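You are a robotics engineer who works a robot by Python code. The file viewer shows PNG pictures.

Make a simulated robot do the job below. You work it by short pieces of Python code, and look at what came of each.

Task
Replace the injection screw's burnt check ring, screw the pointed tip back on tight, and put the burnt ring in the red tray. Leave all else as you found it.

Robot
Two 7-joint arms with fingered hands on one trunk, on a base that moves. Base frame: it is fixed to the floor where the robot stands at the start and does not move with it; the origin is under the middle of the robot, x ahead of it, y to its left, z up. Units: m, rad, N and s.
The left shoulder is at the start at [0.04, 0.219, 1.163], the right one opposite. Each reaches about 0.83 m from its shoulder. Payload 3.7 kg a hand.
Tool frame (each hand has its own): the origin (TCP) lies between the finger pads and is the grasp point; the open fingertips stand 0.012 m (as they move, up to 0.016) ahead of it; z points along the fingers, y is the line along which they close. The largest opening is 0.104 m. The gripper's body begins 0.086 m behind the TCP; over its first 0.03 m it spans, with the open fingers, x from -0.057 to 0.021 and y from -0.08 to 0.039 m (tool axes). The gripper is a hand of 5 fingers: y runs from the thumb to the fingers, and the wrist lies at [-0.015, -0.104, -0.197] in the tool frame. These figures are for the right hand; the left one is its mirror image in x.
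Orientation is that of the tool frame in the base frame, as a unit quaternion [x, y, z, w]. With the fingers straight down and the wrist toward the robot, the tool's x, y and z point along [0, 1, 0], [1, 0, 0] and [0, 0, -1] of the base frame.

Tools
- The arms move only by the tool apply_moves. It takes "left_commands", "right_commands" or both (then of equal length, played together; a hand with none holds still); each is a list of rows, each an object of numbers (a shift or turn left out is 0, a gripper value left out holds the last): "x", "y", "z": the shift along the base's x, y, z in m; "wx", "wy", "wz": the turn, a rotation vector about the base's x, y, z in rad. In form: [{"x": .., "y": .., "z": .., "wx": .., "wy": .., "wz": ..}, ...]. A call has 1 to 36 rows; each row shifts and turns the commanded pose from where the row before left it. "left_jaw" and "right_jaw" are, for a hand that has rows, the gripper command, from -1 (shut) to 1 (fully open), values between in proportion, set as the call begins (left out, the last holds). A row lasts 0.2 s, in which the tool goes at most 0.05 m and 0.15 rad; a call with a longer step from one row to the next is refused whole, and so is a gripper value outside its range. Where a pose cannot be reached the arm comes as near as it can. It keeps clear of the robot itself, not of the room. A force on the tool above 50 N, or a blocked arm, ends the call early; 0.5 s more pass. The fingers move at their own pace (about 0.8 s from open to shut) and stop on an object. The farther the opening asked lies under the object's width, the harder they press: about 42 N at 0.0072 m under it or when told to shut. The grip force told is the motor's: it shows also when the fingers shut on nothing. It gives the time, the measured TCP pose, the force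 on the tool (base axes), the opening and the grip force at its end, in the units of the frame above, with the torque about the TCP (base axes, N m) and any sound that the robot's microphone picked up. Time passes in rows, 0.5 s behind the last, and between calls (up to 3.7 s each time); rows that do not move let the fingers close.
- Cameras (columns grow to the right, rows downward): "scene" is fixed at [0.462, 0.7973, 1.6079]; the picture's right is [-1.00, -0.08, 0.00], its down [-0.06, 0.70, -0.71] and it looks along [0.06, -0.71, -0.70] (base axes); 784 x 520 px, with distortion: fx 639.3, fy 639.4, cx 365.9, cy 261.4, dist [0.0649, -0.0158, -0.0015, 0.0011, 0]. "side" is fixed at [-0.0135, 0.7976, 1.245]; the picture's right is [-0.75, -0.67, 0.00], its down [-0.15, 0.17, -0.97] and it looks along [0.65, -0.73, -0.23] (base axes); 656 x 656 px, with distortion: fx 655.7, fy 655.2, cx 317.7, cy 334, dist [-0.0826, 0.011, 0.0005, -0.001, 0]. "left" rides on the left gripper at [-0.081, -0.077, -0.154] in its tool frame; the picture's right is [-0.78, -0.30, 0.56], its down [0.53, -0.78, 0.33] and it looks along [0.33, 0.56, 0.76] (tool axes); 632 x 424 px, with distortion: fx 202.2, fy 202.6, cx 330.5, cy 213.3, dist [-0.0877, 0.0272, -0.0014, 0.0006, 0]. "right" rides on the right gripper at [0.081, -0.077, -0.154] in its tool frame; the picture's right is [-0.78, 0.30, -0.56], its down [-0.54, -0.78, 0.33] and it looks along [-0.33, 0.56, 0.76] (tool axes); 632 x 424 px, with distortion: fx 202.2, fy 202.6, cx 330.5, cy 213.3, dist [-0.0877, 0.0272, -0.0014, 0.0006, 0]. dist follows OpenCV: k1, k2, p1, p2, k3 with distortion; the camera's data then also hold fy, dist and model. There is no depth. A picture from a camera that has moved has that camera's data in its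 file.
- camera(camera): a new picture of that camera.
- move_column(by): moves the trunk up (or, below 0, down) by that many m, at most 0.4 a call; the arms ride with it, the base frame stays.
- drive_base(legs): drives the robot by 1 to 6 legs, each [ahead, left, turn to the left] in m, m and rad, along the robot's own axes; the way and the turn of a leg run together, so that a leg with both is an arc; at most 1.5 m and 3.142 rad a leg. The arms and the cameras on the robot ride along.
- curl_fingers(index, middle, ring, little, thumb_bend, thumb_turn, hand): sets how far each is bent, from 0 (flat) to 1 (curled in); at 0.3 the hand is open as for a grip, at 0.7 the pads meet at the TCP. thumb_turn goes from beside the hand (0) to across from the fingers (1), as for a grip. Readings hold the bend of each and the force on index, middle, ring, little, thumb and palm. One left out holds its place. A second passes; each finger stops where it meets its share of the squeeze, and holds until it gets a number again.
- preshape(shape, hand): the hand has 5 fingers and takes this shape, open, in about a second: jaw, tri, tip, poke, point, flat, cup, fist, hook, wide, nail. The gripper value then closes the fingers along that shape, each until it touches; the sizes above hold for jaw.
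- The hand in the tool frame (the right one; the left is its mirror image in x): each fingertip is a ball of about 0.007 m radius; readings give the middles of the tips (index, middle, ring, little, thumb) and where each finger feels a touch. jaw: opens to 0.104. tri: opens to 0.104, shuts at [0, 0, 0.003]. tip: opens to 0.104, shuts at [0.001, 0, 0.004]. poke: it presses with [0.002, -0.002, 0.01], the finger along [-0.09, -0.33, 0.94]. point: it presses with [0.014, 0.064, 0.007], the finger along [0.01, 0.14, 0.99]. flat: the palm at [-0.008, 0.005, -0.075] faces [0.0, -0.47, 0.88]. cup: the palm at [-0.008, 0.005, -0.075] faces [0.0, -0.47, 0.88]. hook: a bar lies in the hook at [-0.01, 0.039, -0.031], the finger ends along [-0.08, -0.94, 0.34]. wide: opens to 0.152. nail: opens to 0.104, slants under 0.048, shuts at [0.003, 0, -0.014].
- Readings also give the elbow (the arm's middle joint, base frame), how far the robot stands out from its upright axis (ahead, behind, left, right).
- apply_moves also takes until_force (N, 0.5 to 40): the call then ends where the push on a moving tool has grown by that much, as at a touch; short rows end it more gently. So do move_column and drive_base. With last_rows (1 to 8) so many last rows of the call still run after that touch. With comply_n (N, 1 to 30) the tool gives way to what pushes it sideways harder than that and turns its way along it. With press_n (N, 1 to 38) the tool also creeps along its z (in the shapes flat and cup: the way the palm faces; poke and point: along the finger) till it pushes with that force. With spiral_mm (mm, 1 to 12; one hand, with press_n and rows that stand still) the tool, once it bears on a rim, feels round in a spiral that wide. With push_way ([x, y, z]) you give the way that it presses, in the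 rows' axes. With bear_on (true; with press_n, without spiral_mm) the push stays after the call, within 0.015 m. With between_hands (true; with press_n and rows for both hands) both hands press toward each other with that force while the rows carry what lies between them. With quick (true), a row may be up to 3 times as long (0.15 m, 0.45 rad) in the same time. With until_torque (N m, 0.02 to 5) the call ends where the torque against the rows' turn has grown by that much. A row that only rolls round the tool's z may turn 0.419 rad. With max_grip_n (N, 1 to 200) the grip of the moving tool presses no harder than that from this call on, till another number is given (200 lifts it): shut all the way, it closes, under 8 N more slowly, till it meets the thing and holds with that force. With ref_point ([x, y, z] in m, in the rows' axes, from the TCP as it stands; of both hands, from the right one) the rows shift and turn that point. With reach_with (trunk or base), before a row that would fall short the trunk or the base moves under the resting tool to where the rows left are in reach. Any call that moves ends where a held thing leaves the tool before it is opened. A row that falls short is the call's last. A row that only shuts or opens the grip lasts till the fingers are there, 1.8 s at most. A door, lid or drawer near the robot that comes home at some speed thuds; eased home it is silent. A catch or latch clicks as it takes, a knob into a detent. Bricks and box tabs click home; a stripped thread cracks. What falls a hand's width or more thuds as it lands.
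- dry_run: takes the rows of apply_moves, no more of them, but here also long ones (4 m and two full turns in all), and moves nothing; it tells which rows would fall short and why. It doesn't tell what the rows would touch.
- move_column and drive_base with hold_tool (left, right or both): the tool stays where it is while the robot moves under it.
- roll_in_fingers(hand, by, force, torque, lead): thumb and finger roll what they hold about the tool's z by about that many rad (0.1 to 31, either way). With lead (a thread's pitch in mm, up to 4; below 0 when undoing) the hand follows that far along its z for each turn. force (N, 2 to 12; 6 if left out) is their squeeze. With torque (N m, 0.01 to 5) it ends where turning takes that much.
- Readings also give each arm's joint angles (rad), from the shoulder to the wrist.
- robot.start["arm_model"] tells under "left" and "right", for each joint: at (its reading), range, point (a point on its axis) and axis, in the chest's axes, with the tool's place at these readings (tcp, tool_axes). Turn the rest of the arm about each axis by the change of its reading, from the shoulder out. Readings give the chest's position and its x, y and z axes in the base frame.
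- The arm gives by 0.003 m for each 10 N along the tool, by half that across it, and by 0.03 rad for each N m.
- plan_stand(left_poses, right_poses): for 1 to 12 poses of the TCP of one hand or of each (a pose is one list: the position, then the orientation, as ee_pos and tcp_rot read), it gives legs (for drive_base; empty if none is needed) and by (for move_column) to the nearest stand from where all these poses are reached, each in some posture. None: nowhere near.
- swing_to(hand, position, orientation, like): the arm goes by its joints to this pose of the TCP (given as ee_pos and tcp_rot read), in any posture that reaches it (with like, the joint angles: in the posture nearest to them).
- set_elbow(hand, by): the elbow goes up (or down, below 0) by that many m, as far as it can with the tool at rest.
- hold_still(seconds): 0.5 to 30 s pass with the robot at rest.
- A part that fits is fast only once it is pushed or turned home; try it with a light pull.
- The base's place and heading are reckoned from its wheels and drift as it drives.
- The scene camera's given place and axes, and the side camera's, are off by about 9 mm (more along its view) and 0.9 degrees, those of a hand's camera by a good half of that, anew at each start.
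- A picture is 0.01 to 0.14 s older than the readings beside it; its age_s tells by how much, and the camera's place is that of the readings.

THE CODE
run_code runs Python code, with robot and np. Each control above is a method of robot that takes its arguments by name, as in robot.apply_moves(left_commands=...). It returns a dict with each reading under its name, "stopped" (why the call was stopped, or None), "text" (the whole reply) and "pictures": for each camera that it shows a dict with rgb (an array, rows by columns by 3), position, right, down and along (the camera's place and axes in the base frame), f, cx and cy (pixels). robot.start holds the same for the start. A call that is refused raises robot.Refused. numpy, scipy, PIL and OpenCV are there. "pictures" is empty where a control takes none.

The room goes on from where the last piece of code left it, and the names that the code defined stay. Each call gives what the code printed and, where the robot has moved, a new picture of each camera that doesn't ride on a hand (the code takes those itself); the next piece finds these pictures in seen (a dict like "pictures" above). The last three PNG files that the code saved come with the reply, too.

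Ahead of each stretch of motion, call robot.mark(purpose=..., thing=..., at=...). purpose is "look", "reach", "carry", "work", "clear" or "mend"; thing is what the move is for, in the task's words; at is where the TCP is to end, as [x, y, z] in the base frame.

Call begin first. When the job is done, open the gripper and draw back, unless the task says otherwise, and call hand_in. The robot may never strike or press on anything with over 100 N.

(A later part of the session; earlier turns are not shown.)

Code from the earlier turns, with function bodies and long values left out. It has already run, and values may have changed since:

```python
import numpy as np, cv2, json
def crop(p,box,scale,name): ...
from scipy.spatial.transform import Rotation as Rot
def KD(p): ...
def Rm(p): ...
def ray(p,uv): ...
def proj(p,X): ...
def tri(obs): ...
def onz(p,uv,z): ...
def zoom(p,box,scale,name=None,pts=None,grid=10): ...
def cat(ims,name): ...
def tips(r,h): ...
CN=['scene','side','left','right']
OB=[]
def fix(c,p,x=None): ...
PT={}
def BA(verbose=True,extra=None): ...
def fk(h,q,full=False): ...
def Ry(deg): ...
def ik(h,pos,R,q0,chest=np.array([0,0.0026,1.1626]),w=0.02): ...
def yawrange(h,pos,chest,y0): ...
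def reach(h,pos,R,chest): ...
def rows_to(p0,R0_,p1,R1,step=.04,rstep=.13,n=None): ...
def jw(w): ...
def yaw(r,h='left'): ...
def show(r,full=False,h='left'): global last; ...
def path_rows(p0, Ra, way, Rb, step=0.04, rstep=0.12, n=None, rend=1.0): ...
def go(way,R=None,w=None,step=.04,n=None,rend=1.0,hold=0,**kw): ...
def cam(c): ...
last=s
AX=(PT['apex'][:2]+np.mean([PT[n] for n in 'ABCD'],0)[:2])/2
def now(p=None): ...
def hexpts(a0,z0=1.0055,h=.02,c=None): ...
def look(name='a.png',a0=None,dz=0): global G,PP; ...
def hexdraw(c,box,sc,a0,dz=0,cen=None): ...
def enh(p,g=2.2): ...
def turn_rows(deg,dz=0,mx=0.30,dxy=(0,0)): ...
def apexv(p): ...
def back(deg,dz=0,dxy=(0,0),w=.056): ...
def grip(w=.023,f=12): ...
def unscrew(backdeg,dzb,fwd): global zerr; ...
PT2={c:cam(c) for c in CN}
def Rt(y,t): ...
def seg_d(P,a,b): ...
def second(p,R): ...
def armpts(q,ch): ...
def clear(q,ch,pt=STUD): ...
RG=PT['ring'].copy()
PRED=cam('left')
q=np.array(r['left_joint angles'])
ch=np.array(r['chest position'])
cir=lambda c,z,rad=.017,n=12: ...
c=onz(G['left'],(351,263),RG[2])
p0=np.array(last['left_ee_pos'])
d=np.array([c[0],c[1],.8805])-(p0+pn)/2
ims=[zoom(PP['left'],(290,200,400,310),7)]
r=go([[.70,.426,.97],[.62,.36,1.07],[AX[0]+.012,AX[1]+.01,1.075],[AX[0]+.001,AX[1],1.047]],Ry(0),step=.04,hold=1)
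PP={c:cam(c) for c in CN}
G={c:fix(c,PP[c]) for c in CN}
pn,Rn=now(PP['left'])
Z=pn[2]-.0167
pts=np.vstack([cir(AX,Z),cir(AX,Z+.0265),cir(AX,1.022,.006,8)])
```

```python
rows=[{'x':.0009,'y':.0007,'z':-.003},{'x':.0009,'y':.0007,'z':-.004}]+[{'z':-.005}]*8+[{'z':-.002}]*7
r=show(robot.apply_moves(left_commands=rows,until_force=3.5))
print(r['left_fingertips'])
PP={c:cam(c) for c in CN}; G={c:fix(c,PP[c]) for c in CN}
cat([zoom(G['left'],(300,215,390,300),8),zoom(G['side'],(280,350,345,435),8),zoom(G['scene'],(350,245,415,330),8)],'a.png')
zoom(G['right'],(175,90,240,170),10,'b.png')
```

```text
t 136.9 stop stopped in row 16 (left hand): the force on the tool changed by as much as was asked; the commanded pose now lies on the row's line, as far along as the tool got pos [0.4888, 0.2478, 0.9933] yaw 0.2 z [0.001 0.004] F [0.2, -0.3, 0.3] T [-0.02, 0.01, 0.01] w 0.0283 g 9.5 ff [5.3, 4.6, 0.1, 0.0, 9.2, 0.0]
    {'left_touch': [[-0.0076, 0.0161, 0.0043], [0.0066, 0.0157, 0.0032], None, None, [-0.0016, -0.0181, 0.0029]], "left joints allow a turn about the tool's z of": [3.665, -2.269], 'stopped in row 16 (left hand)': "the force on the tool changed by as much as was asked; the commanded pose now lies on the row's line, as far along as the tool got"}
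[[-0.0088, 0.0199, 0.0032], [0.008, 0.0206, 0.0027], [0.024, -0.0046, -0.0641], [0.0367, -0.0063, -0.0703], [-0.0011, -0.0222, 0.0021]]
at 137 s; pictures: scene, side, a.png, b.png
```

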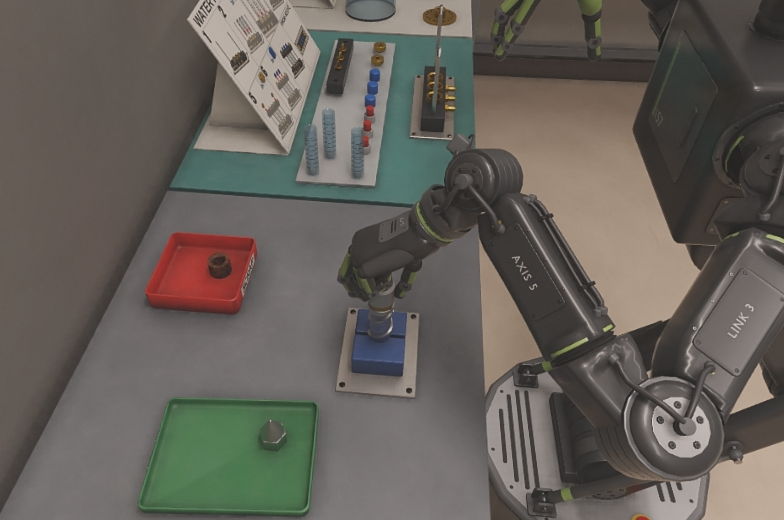

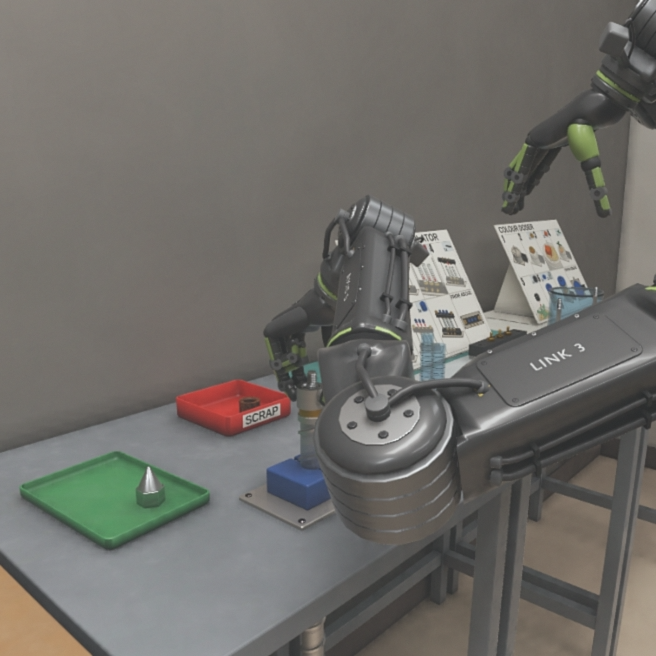

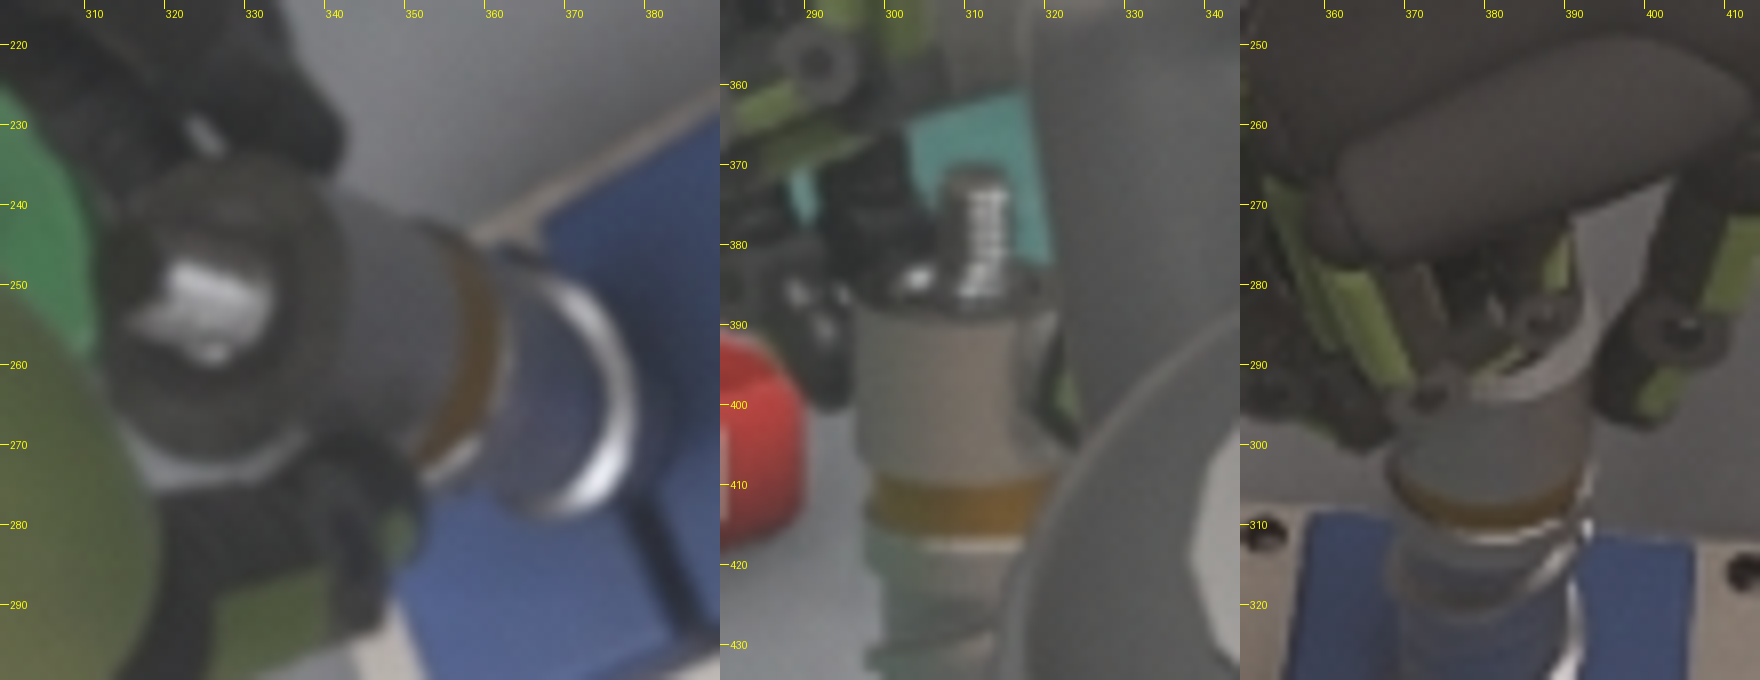

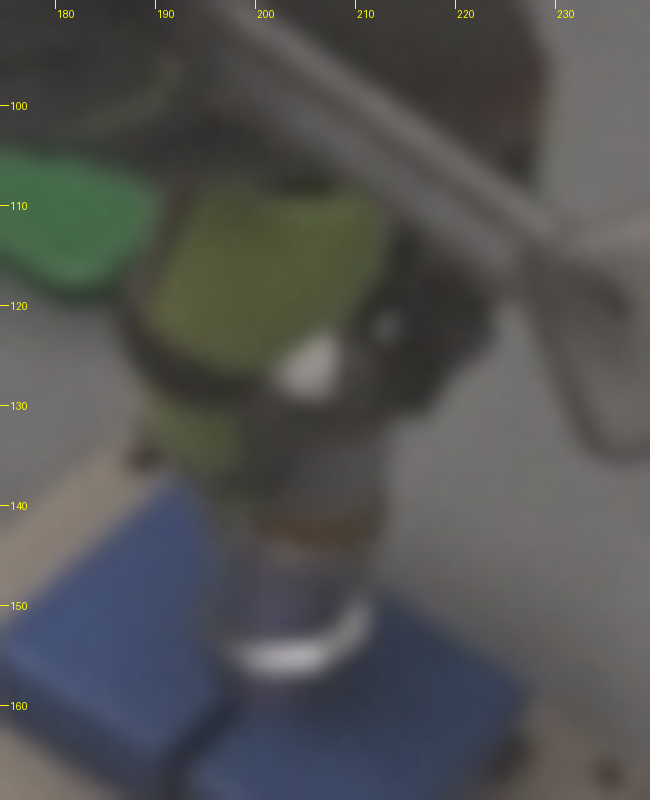

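```python
TP=PT['tip'].copy()
Gl=fix('left',PT2['left'])
for uv in [(352,272),(362.3,279),(373.5,272),(375,257.5),(351.5,258)]:
    X=onz(Gl,uv,.8835); d=X[:2]-TP[:2]; print(np.hypot(*d).round(4),(np.degrees(np.arctan2(d[1],d[0]))-30).round(1)%60)
robot.mark(purpose='clear',thing='new check ring',at=[.487,.247,1.06])
r=show(robot.apply_moves(left_commands=[{},{},{'z':.006},{'z':.016},{'z':.025},{'z':.015}],left_jaw=jw(.052)))
PP={c:cam(c) for c in CN}; G={c:fix(c,PP[c]) for c in CN}; PNEW=dict(PP)
pts=hexpts(28,z0=.8635,c=TP)
cat([zoom(G['left'],(320,225,410,310),8),zoom(G['scene'],(250,410,300,460),12,pts=proj(G['scene'],pts)),zoom(G['side'],(125,460,175,510),12,pts=proj(G['side'],pts))],'a.png')
```

```text
0.0168 25.0
0.0151 23.30000000000001
0.014 28.30000000000001
0.0163 31.900000000000006
0.0189 30.1
t 139.3 stop None pos [0.4885, 0.2468, 1.0552] yaw 0.1 z [0.001 0.004] F [0.1, 0.2, -0.3] T [0.01, 0.0, -0.03] w 0.0522 g 0.1 ff [0.1, 0.0, 0.0, 0.1, 0.0, 0.0]
    {"left joints allow a turn about the tool's z of": [3.491, -2.443]}
at 139 s; pictures: scene, side, a.png
```

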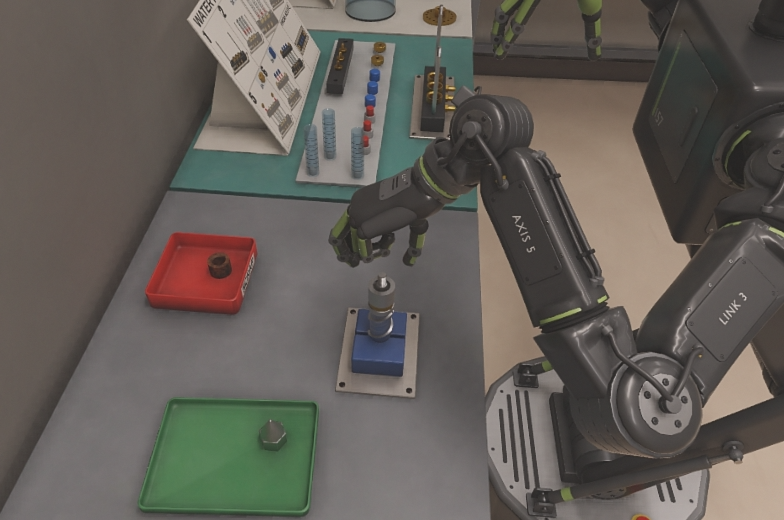

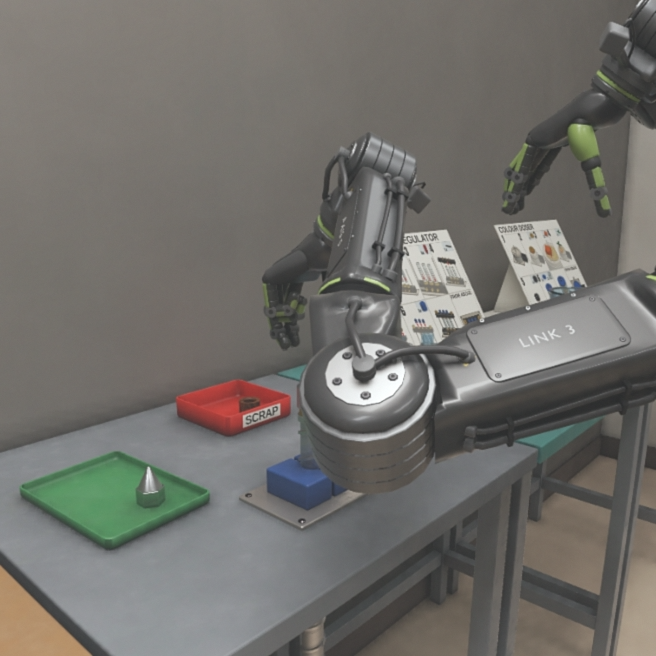

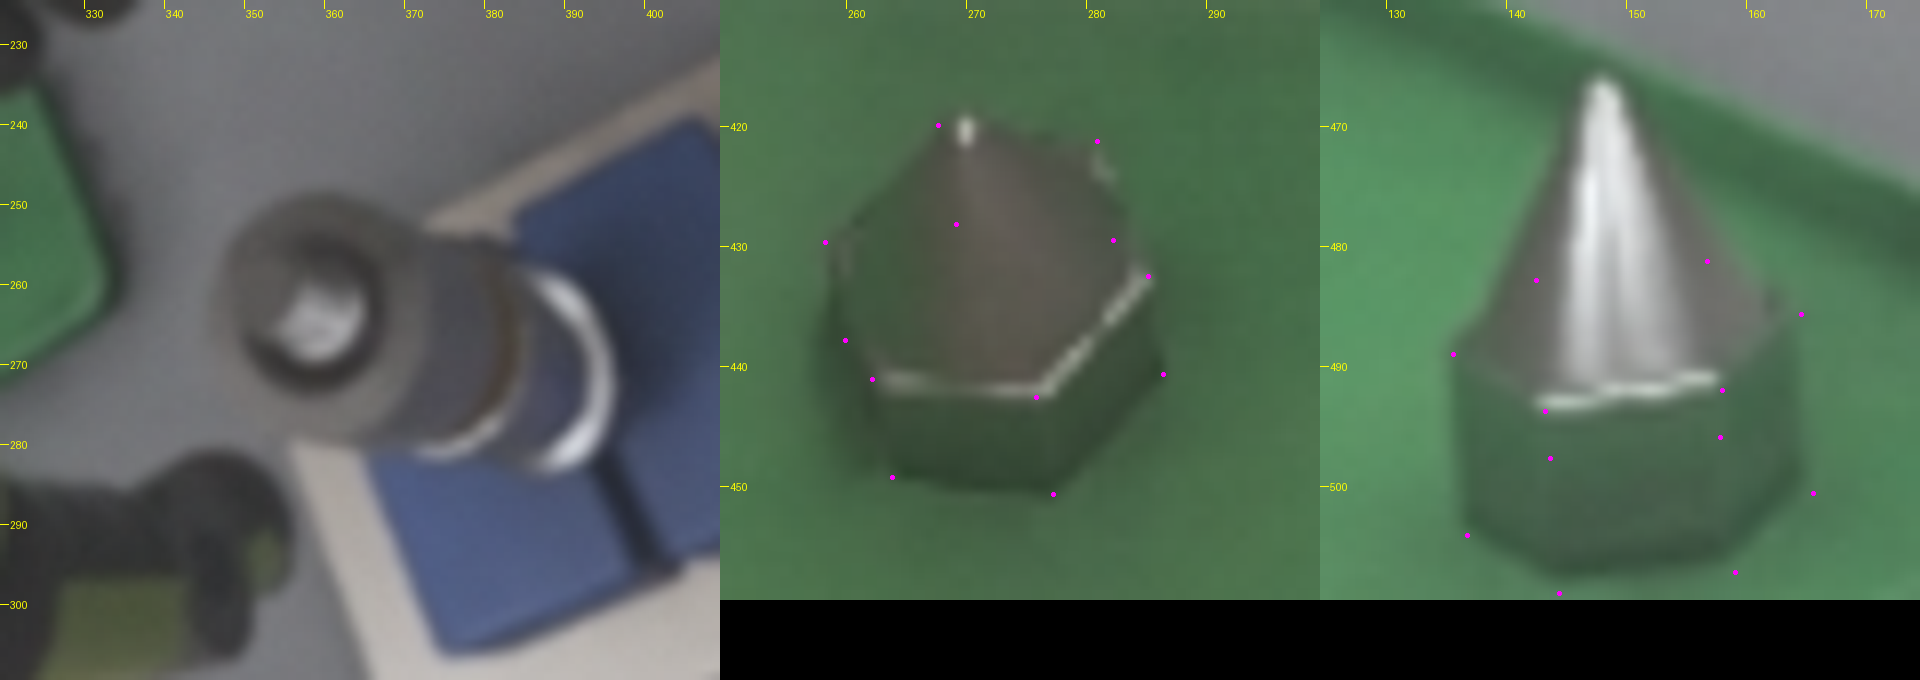

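```python
robot.mark(purpose='reach',thing='pointed tip',at=[.6128,.3983,.878])
r=go([[.53,.30,1.06],[.6128,.3983,1.0],[.6128,.3983,.93],[.6128,.3983,.8785]],Ry(29),rend=.7,step=.035,hold=1)
q=np.array(r['left_joint angles']);ch=np.array(r['chest position']); print(q,clear(q,ch))
PP={c:cam(c) for c in CN}; G={c:fix(c,PP[c]) for c in CN}
print(now(PP['left'])[0].round(4))
pts=np.vstack([hexpts(29,z0=.8635,c=TP),TP])
cat([zoom(enh(G['left'],2),(290,200,400,310),7,pts=proj(G['left'],pts)),zoom(G['side'],(110,440,190,520),9,pts=proj(G['side'],tips(r,'left')))],'a.png')
```

```text
t 142.4 stop None pos [0.6124, 0.3993, 0.8778] yaw 28.9 z [0. 0.] F [0.2, 0.4, 0.8] T [0.01, 0.03, 0.0] w 0.0522 g 0.2 ff [0.1, 0.1, 0.0, 0.0, 0.1, 0.0]
    {"left joints allow a turn about the tool's z of": [1.571, -1.396]}
[ 0.915  0.806 -0.771  1.36   0.595 -1.3    0.859] (np.float64(0.13), np.float64(0.318), np.float64(0.13))
[0.6108 0.3997 0.878 ]
at 142 s; pictures: scene, side, a.png
```

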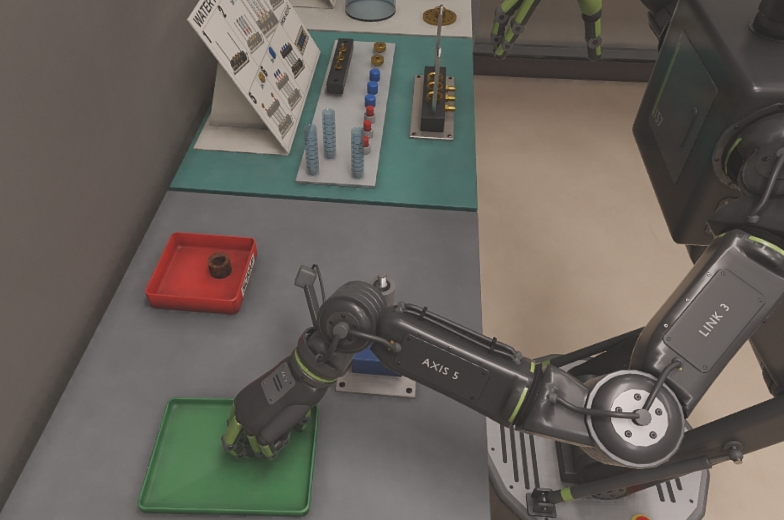

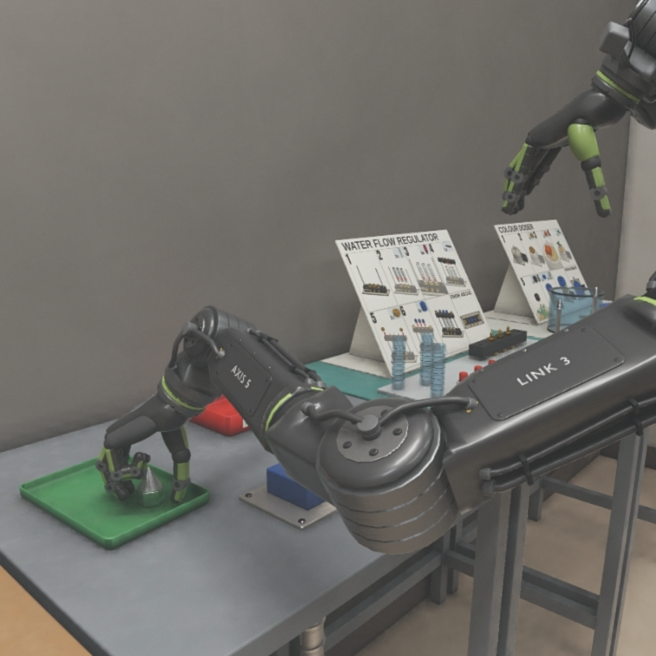

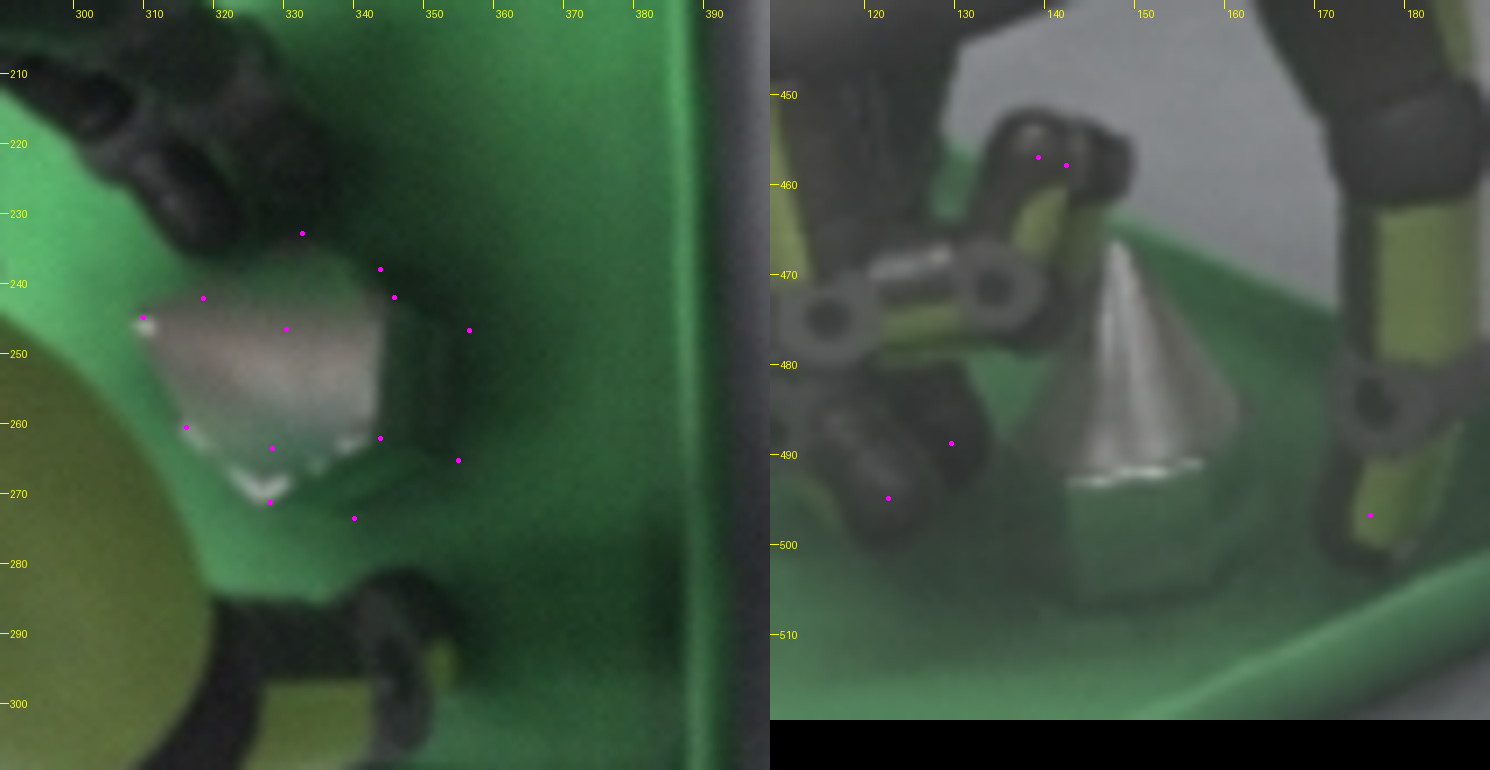

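```python
r=grip(.023,12); print(r['left_fingertips'])
p0=np.array(last['left_ee_pos']);Ra=Rot.from_quat(last['left_tcp_rot'])
way=[[.6124,.3993,.97],[.58,.36,1.07],[AX[0]+.012,AX[1]+.012,1.075],[AX[0],AX[1],1.046]]
for y0,sw in((89,240),(75,210),(60,180)):
    rows=path_rows(p0,Ra,way,Ry(y0),rend=.85)
    rows2=[{'z':-.018}]+[{'wz':-np.radians(sw/8)}]*8+[{'wz':np.radians(sw/6)}]*6
    print(y0,len(rows),robot.dry_run(left_commands=rows+rows2)['text'].split('\n')[0][:300])
```

```text
t 143.7 stop None pos [0.6124, 0.3994, 0.8779] yaw 28.9 z [0. 0.] F [0.3, -0.1, 0.1] T [-0.02, -0.02, 0.01] w 0.0277 g 12.3 ff [5.2, 4.6, 0.0, 0.0, 9.4, 0.1]
    {'left_mean force': [-0.17, 0.17, 0.06], 'left_touch': [[-0.0087, 0.015, 0.0036], [0.0073, 0.0147, 0.003], None, None, [-0.0003, -0.015, 0.0022]], 'right_mean force': [-0.02, -0.29, 0.08], "left joints allow a turn about the tool's z of": [1.571, -1.396]}
[[-0.009, 0.0196, 0.0043], [0.0087, 0.0199, 0.003], [0.0251, -0.007, -0.0614], [0.0363, -0.0084, -0.0675], [0.0, -0.0204, 0.0018]]
89 16 every row is in reach
75 14 every row is in reach
60 14 every row is in reach
at 144 s; pictures: scene, side
```

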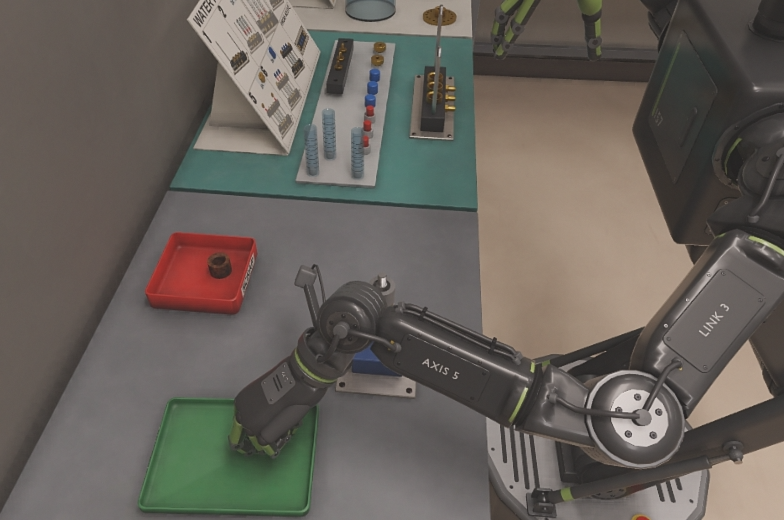

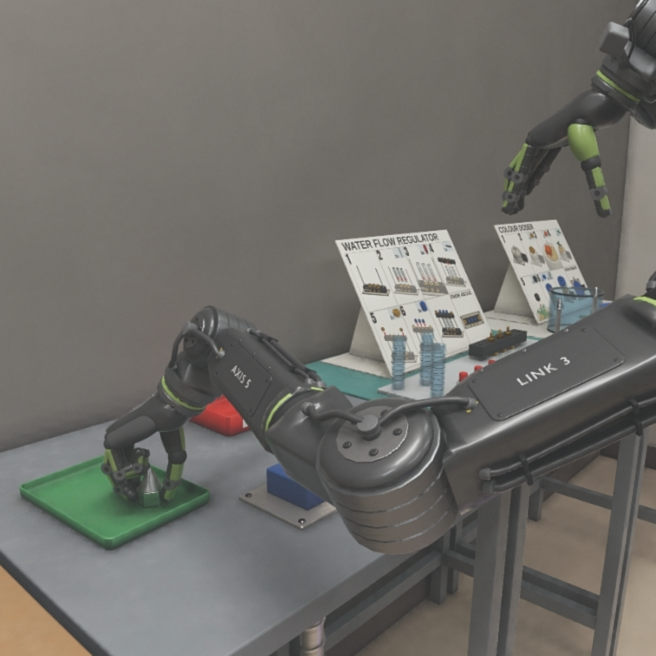

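```python
robot.mark(purpose='carry',thing='pointed tip',at=[AX[0],AX[1],1.029])
r=go(way,Ry(85),rend=.85,hold=1)
print(r['left_joint angles'],r['left_fingertips'])
def align(name='a.png'):
    global PP,G
    PP={c:cam(c) for c in CN}; G={c:fix(c,PP[c]) for c in CN}
    pn,Rn=now(PP['left']); print(pn.round(4))
    Z=last['left_ee_pos'][2]-.0154
    pts=np.vstack([hexpts(yaw(last),z0=Z),[AX[0],AX[1],Z+.048],cir(AX,1.0045,.017,12)])
    cat([zoom(enh(G['left'],1.6),(300,215,390,300),8,pts=proj(G['left'],pts)),zoom(enh(G['side'],1.5),(280,315,345,400),8,pts=proj(G['side'],pts)),zoom(enh(G['scene'],1.6),(350,230,415,315),8,pts=proj(G['scene'],pts))],name)
align()
```

```text
t 147.3 stop None pos [0.487, 0.247, 1.0472] yaw 85.2 z [0.    0.002] F [0.8, 0.0, -1.4] T [0.04, 0.0, 0.04] w 0.0273 g 12.1 ff [4.9, 4.0, 0.1, 0.0, 9.1, 0.0]
    {'left_touch': [[-0.0087, 0.0137, 0.0043], [0.0065, 0.0146, 0.0032], None, None, [0.0007, -0.0149, 0.0027]], "left joints allow a turn about the tool's z of": [4.887, -1.047]}
[2.087, 0.564, -2.028, 1.689, 1.583, -1.883, 2.447] [[-0.0091, 0.0181, 0.0037], [0.0088, 0.0191, 0.0022], [0.0258, -0.0049, -0.0641], [0.0368, -0.005, -0.0705], [0.0, -0.0204, 0.0018]]
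[0.4857 0.2464 1.0476]
at 147 s; pictures: scene, side, a.png
```

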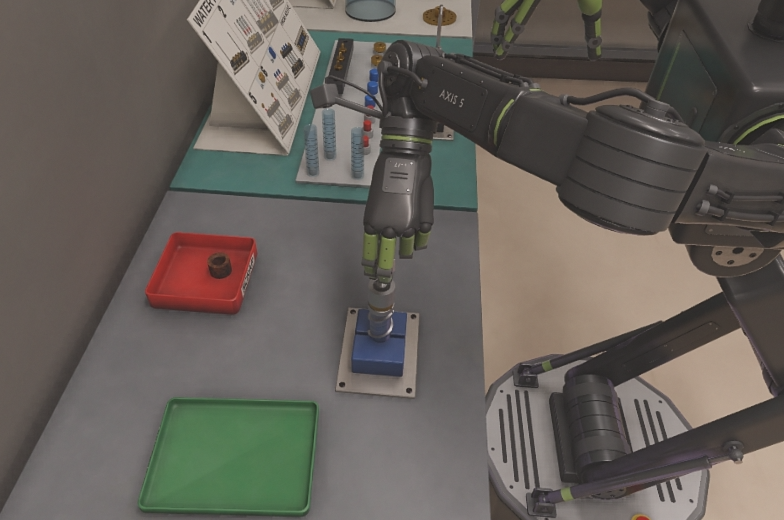

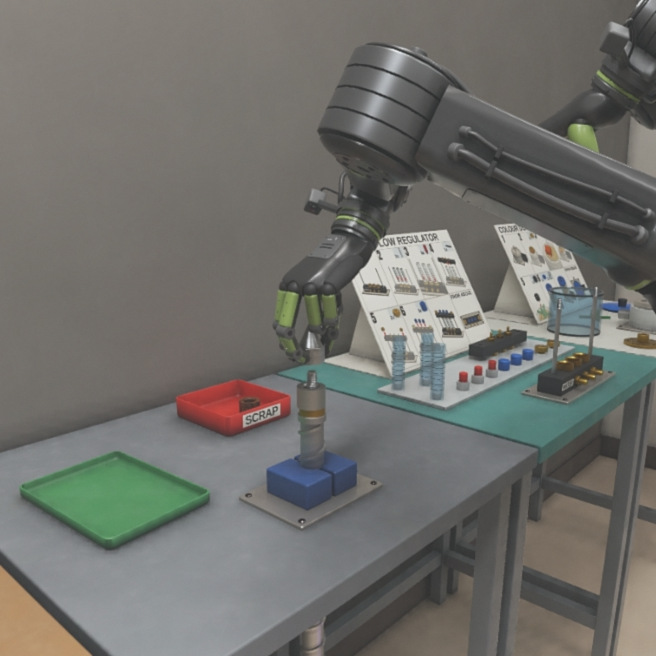

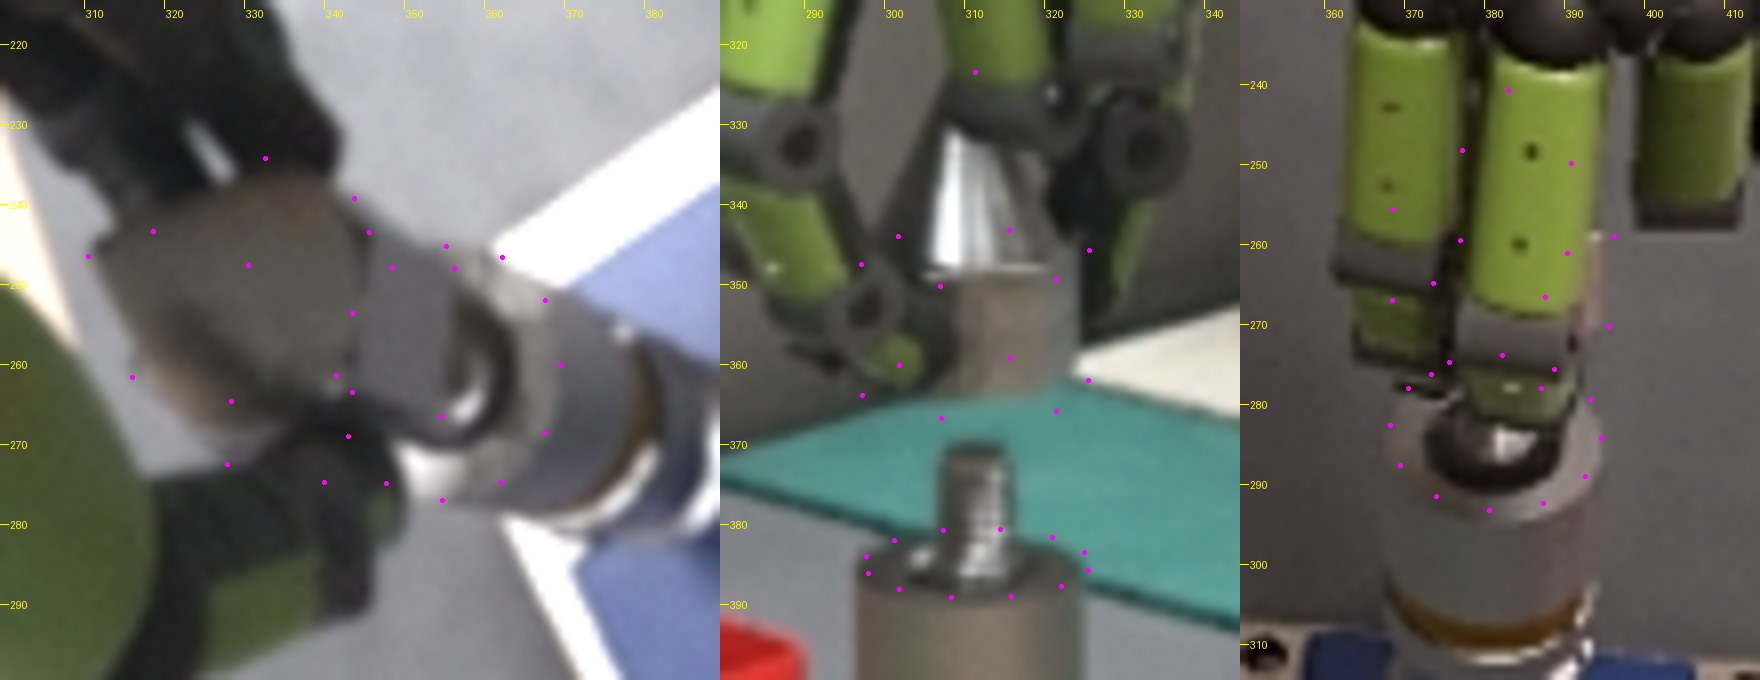

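```python
rows=[{'x':-.001,'y':-.0002,'z':-.003},{'x':-.0009,'y':-.0002,'z':-.003}]+[{'z':-.002}]*10
r=show(robot.apply_moves(left_commands=rows,until_force=3.5))
print(r['left_fingertips'])
align()
```

```text
t 150.2 stop stopped in row 12 (left hand): the force on the tool changed by as much as was asked; the commanded pose now lies on the row's line, as far along as the tool got pos [0.4845, 0.2471, 1.0269] yaw 85.2 z [0.    0.002] F [-0.6, -0.5, -0.8] T [0.04, -0.01, 0.0] w 0.0269 g 11.7 ff [5.0, 4.4, 0.0, 0.0, 9.7, 0.0]
    {'left_touch': [[-0.0089, 0.0141, 0.0041], [0.0057, 0.0152, 0.0024], None, None, [-0.0009, -0.0154, 0.0027]], "left joints allow a turn about the tool's z of": [5.061, -1.047], 'stopped in row 12 (left hand)': "the force on the tool changed by as much as was asked; the commanded pose now lies on the row's line, as far along as the tool got"}
[[-0.0091, 0.0181, 0.0037], [0.0088, 0.0191, 0.0022], [0.0258, -0.0049, -0.0641], [0.0368, -0.005, -0.0705], [-0.0002, -0.0214, 0.0026]]
[0.4839 0.246  1.0267]
at 150 s; pictures: scene, side, a.png
```

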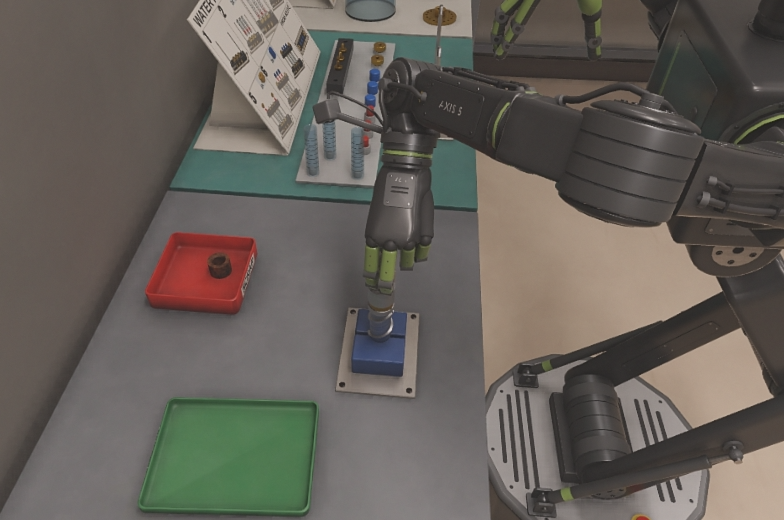

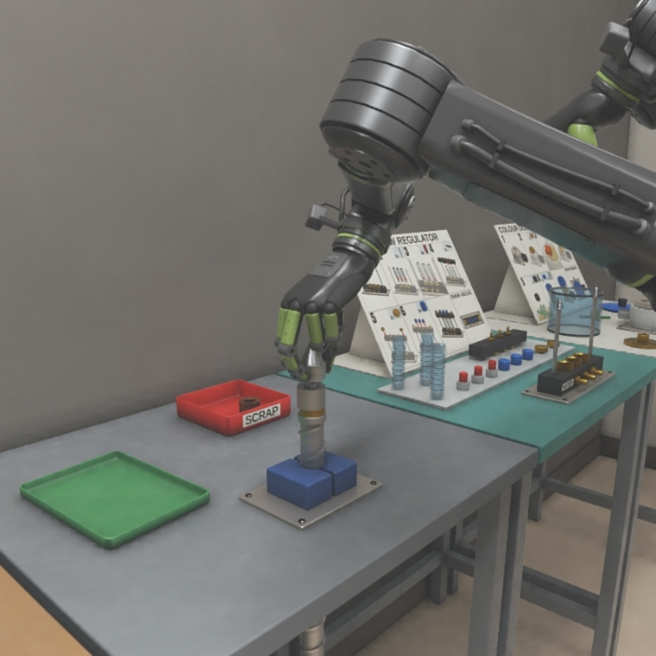

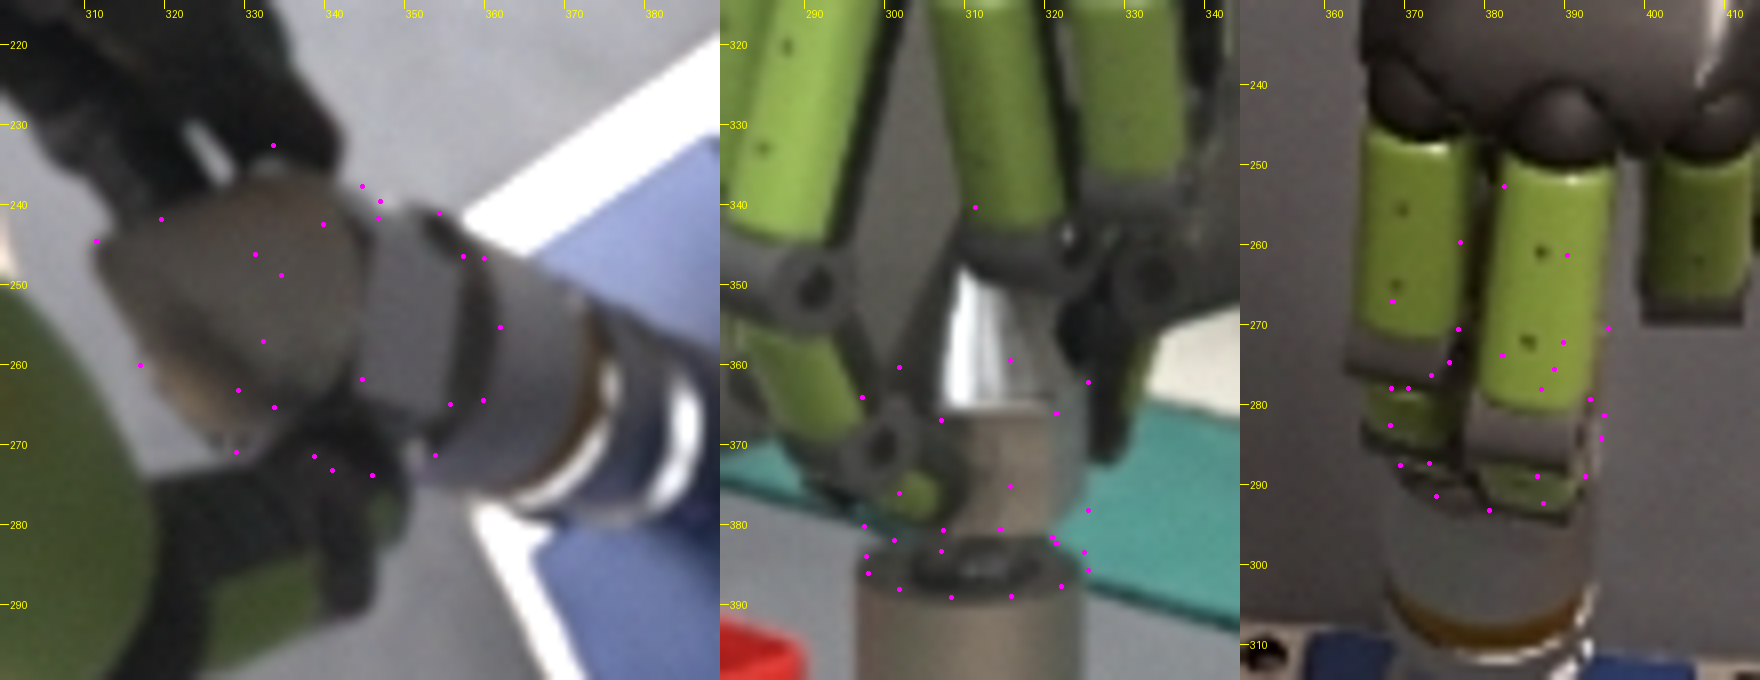

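```python
robot.mark(purpose='work',thing='pointed tip',at=[AX[0],AX[1],1.020])
try:
    r=show(robot.apply_moves(left_commands=turn_rows(-235,mx=.22)+[{},{}],press_n=3,until_torque=0.35,ref_point=[.0016,-.0003,0]))
except robot.Refused as e:
    print('refused',e)
print(r['left_fingertips'],r['left_joint angles'])
look(a0=yaw(r))
zoom(PP['right'],(175,90,240,170),10,'b.png')
```

```text
t 154.8 stop None pos [0.4884, 0.2426, 1.0253] yaw -150.3 z [0.001 0.002] F [2.5, -1.6, 3.2] T [-0.02, 0.01, 0.0] w 0.0272 g 12.2 ff [4.8, 4.8, 0.0, 0.0, 10.4, 0.0]
    {'left_mean force': [3.17, -2.07, 2.1], 'left_touch': [[-0.0074, 0.014, 0.0042], [0.0047, 0.015, 0.0025], None, None, [-0.0001, -0.0152, 0.0014]], 'right_mean force': [0.02, 0.35, 0.29], "left joints allow a turn about the tool's z of": [0.873, -5.061]}
[[-0.0091, 0.0181, 0.0037], [0.0088, 0.0191, 0.0022], [0.0244, -0.0036, -0.0667], [0.0368, -0.005, -0.0705], [0.0004, -0.02, 0.0028]] [1.691, 0.611, -1.6, 1.037, 2.201, -2.002, -2.044]
at 155 s; pictures: scene, side, a.png, b.png
```

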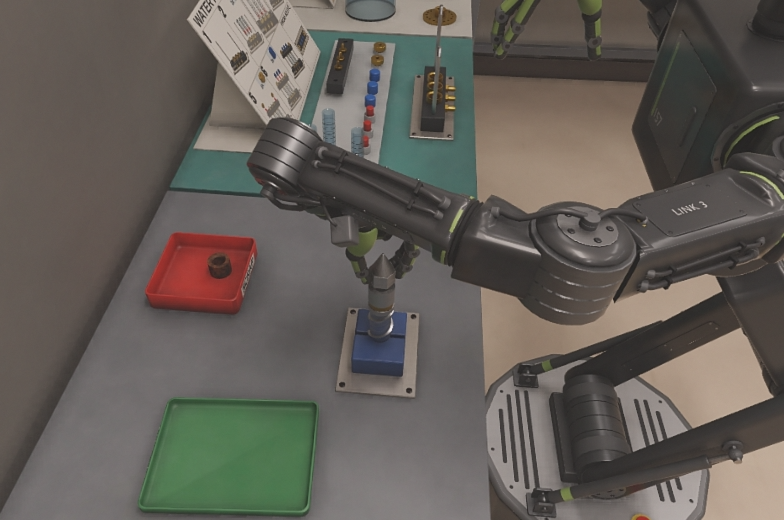

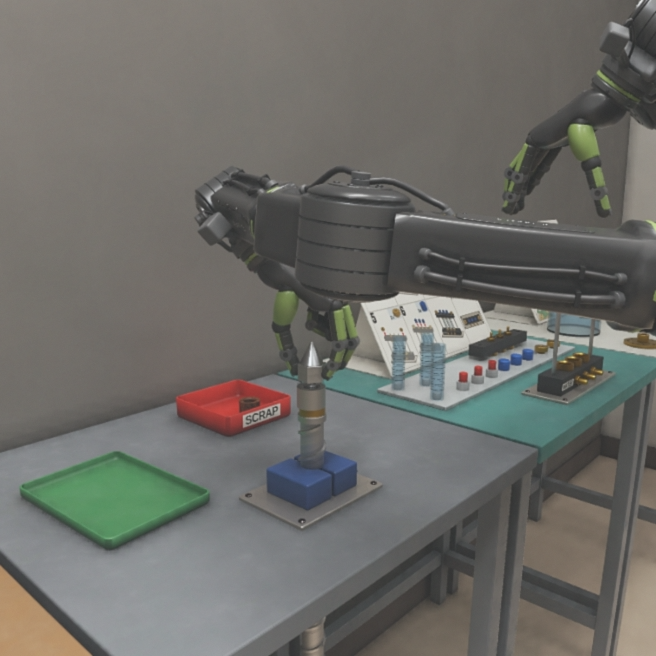

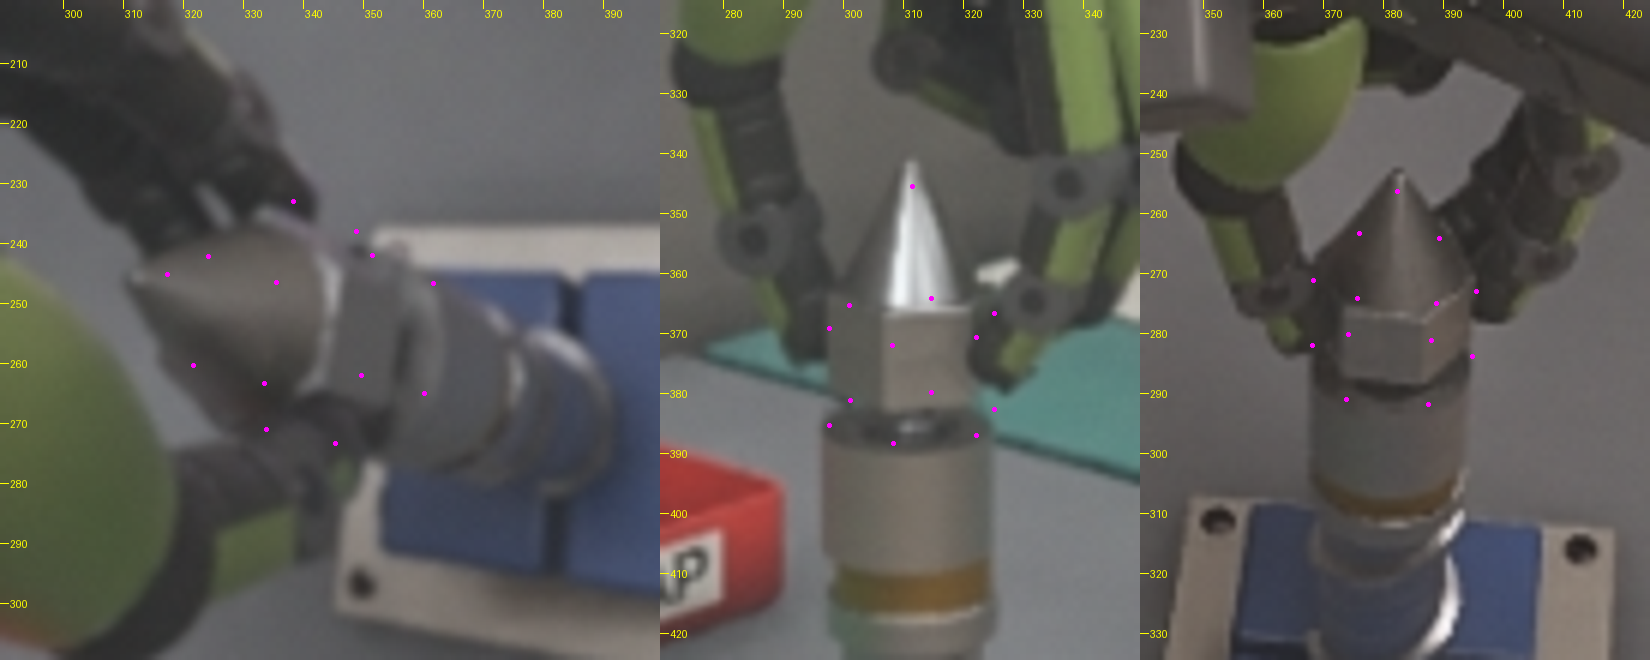

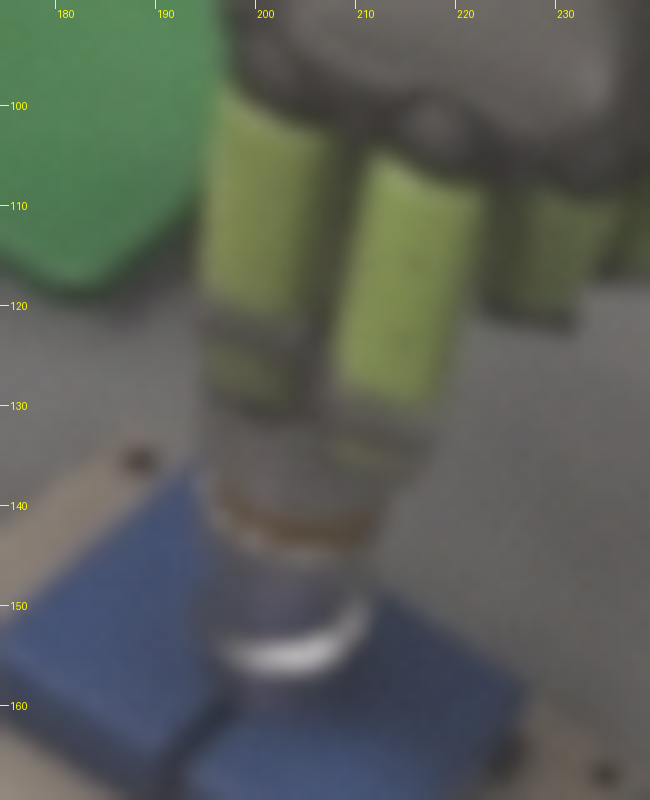

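```python
ims=[]; rise=.006
def rundown(dxy,dz,deg=240,fwd=240):
    global rise,rb
    rb=back(deg,dz=dz,dxy=dxy); S=cam('side'); ims.append(zoom(S,(285,330,340,425),6,grid=5))
    grip()
    r=show(robot.apply_moves(left_commands=turn_rows(-fwd,dz=-.002*fwd/360,mx=.27),until_torque=0.25))
    rise-=.002*fwd/360
    S=cam('side'); ims.append(zoom(S,(285,330,340,425),6,grid=5))
    return r
r=rundown((-.0006,.0028),.001,deg=236)
for i in range(2):
    if r['stopped']: break
    e=np.array([AX[0],AX[1],1.0203+rise+.00133])-np.array(rb['left_ee_pos']); e=np.where(np.abs(e)>.0008,e*.7,0)
    r=rundown((e[0],e[1]),e[2])
cat(ims,'b.png')
look(a0=yaw(r))
```

```text
t 160.4 stop None pos [0.4864, 0.248, 1.0244] yaw 86.0 z [ 0.004 -0.   ] F [-0.9, -0.2, 0.2] T [-0.03, 0.01, -0.01] w 0.0553 g 0.0 ff [0.0, 0.1, 0.0, 0.0, 0.1, 0.1]
    {"left joints allow a turn about the tool's z of": [5.061, -1.047]}
t 162.5 stop None pos [0.4859, 0.2476, 1.0244] yaw 86.0 z [ 0.004 -0.   ] F [-1.3, -1.0, 0.5] T [-0.03, 0.05, 0.02] w 0.0265 g 12.1 ff [5.0, 3.8, 0.0, 0.0, 11.1, 0.1]
    {'left_mean force': [-0.1, -1.06, -0.02], 'left_touch': [[-0.0076, 0.0137, 0.0048], [0.0079, 0.0123, 0.0035], None, None, [0.0005, -0.0172, 0.0026]], 'right_mean force': [-0.13, -0.03, -0.05], "left joints allow a turn about the tool's z of": [5.061, -1.047]}
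t 166.3 stop None pos [0.4866, 0.2454, 1.0242] yaw -154.1 z [-0.002 -0.003] F [0.2, -8.0, 0.8] T [-0.05, 0.03, 0.03] w 0.0253 g 12.2 ff [6.4, 7.4, 0.0, 0.1, 8.9, 0.0]
    {'left_touch': [[-0.0077, 0.0135, 0.0043], [0.0065, 0.0158, 0.0042], None, None, [0.0006, -0.0142, 0.003]], "left joints allow a turn about the tool's z of": [0.873, -5.236]}
t 171.4 stop None pos [0.4869, 0.2466, 1.0232] yaw 86.1 z [0. 0.] F [0.1, 0.1, -0.1] T [0.01, 0.0, -0.01] w 0.0563 g 0.2 ff [0.0, 0.1, 0.0, 0.2, 0.1, 0.0]
    {"left joints allow a turn about the tool's z of": [5.061, -1.047]}
t 173.6 stop None pos [0.4874, 0.247, 1.023] yaw 86.1 z [0. 0.] F [-0.3, 1.4, -0.2] T [-0.02, 0.0, -0.02] w 0.0241 g 9.8 ff [6.0, 6.4, 0.1, 0.0, 10.6, 0.1]
    {'left_mean force': [-0.39, 0.4, 0.01], 'left_touch': [[-0.0093, 0.0127, 0.0045], [0.0074, 0.0147, 0.0035], None, None, [-0.0007, -0.0158, 0.0025]], 'right_mean force': [0.05, 0.1, 0.06], "left joints allow a turn about the tool's z of": [5.061, -1.047]}
t 177.5 stop None pos [0.486, 0.2451, 1.0232] yaw -154.3 z [-0.006 -0.006] F [-0.7, -2.6, 1.2] T [0.03, 0.02, 0.02] w 0.0242 g 9.5 ff [5.3, 5.4, 0.0, 0.0, 8.7, 0.1]
    {'left_touch': [[-0.0094, 0.0137, 0.0033], [0.007, 0.015, 0.0038], None, None, [0.0005, -0.0159, 0.0027]], "left joints allow a turn about the tool's z of": [0.873, -5.236]}
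t 182.2 stop None pos [0.4882, 0.2462, 1.0264] yaw 86.3 z [ 0.004 -0.004] F [-0.1, -0.1, 0.4] T [0.03, 0.01, 0.0] w 0.0555 g 0.0 ff [0.0, 0.0, 0.0, 0.0, 0.0, 0.0]
    {"left joints allow a turn about the tool's z of": [5.061, -1.047]}
t 183.7 stop None pos [0.4882, 0.246, 1.026] yaw 86.2 z [ 0.002 -0.002] F [-0.8, -1.1, -0.2] T [0.05, 0.0, -0.02] w 0.027 g 10.0 ff [3.4, 4.8, 0.0, 0.1, 8.2, 0.0]
    {'left_mean force': [0.2, -0.16, 0.16], 'left_touch': [[-0.0075, 0.0148, 0.0044], [0.0071, 0.0143, 0.0042], None, None, [0.0011, -0.0157, 0.0025]], 'right_mean force': [0.03, 0.01, -0.03], "left joints allow a turn about the tool's z of": [5.061, -1.047]}
t 187.5 stop None pos [0.4868, 0.2454, 1.0238] yaw -153.8 z [ 0.003 -0.002] F [-3.1, -1.2, 0.7] T [-0.03, 0.0, 0.0] w 0.0255 g 11.2 ff [5.5, 7.4, 0.0, 0.0, 9.0, 0.0]
    {'left_touch': [[-0.0082, 0.0136, 0.0042], [0.0067, 0.015, 0.0042], None, None, [-0.0003, -0.0151, 0.0019]], "left joints allow a turn about the tool's z of": [0.873, -5.236]}
at 187 s; pictures: scene, side, b.png, a.png
```

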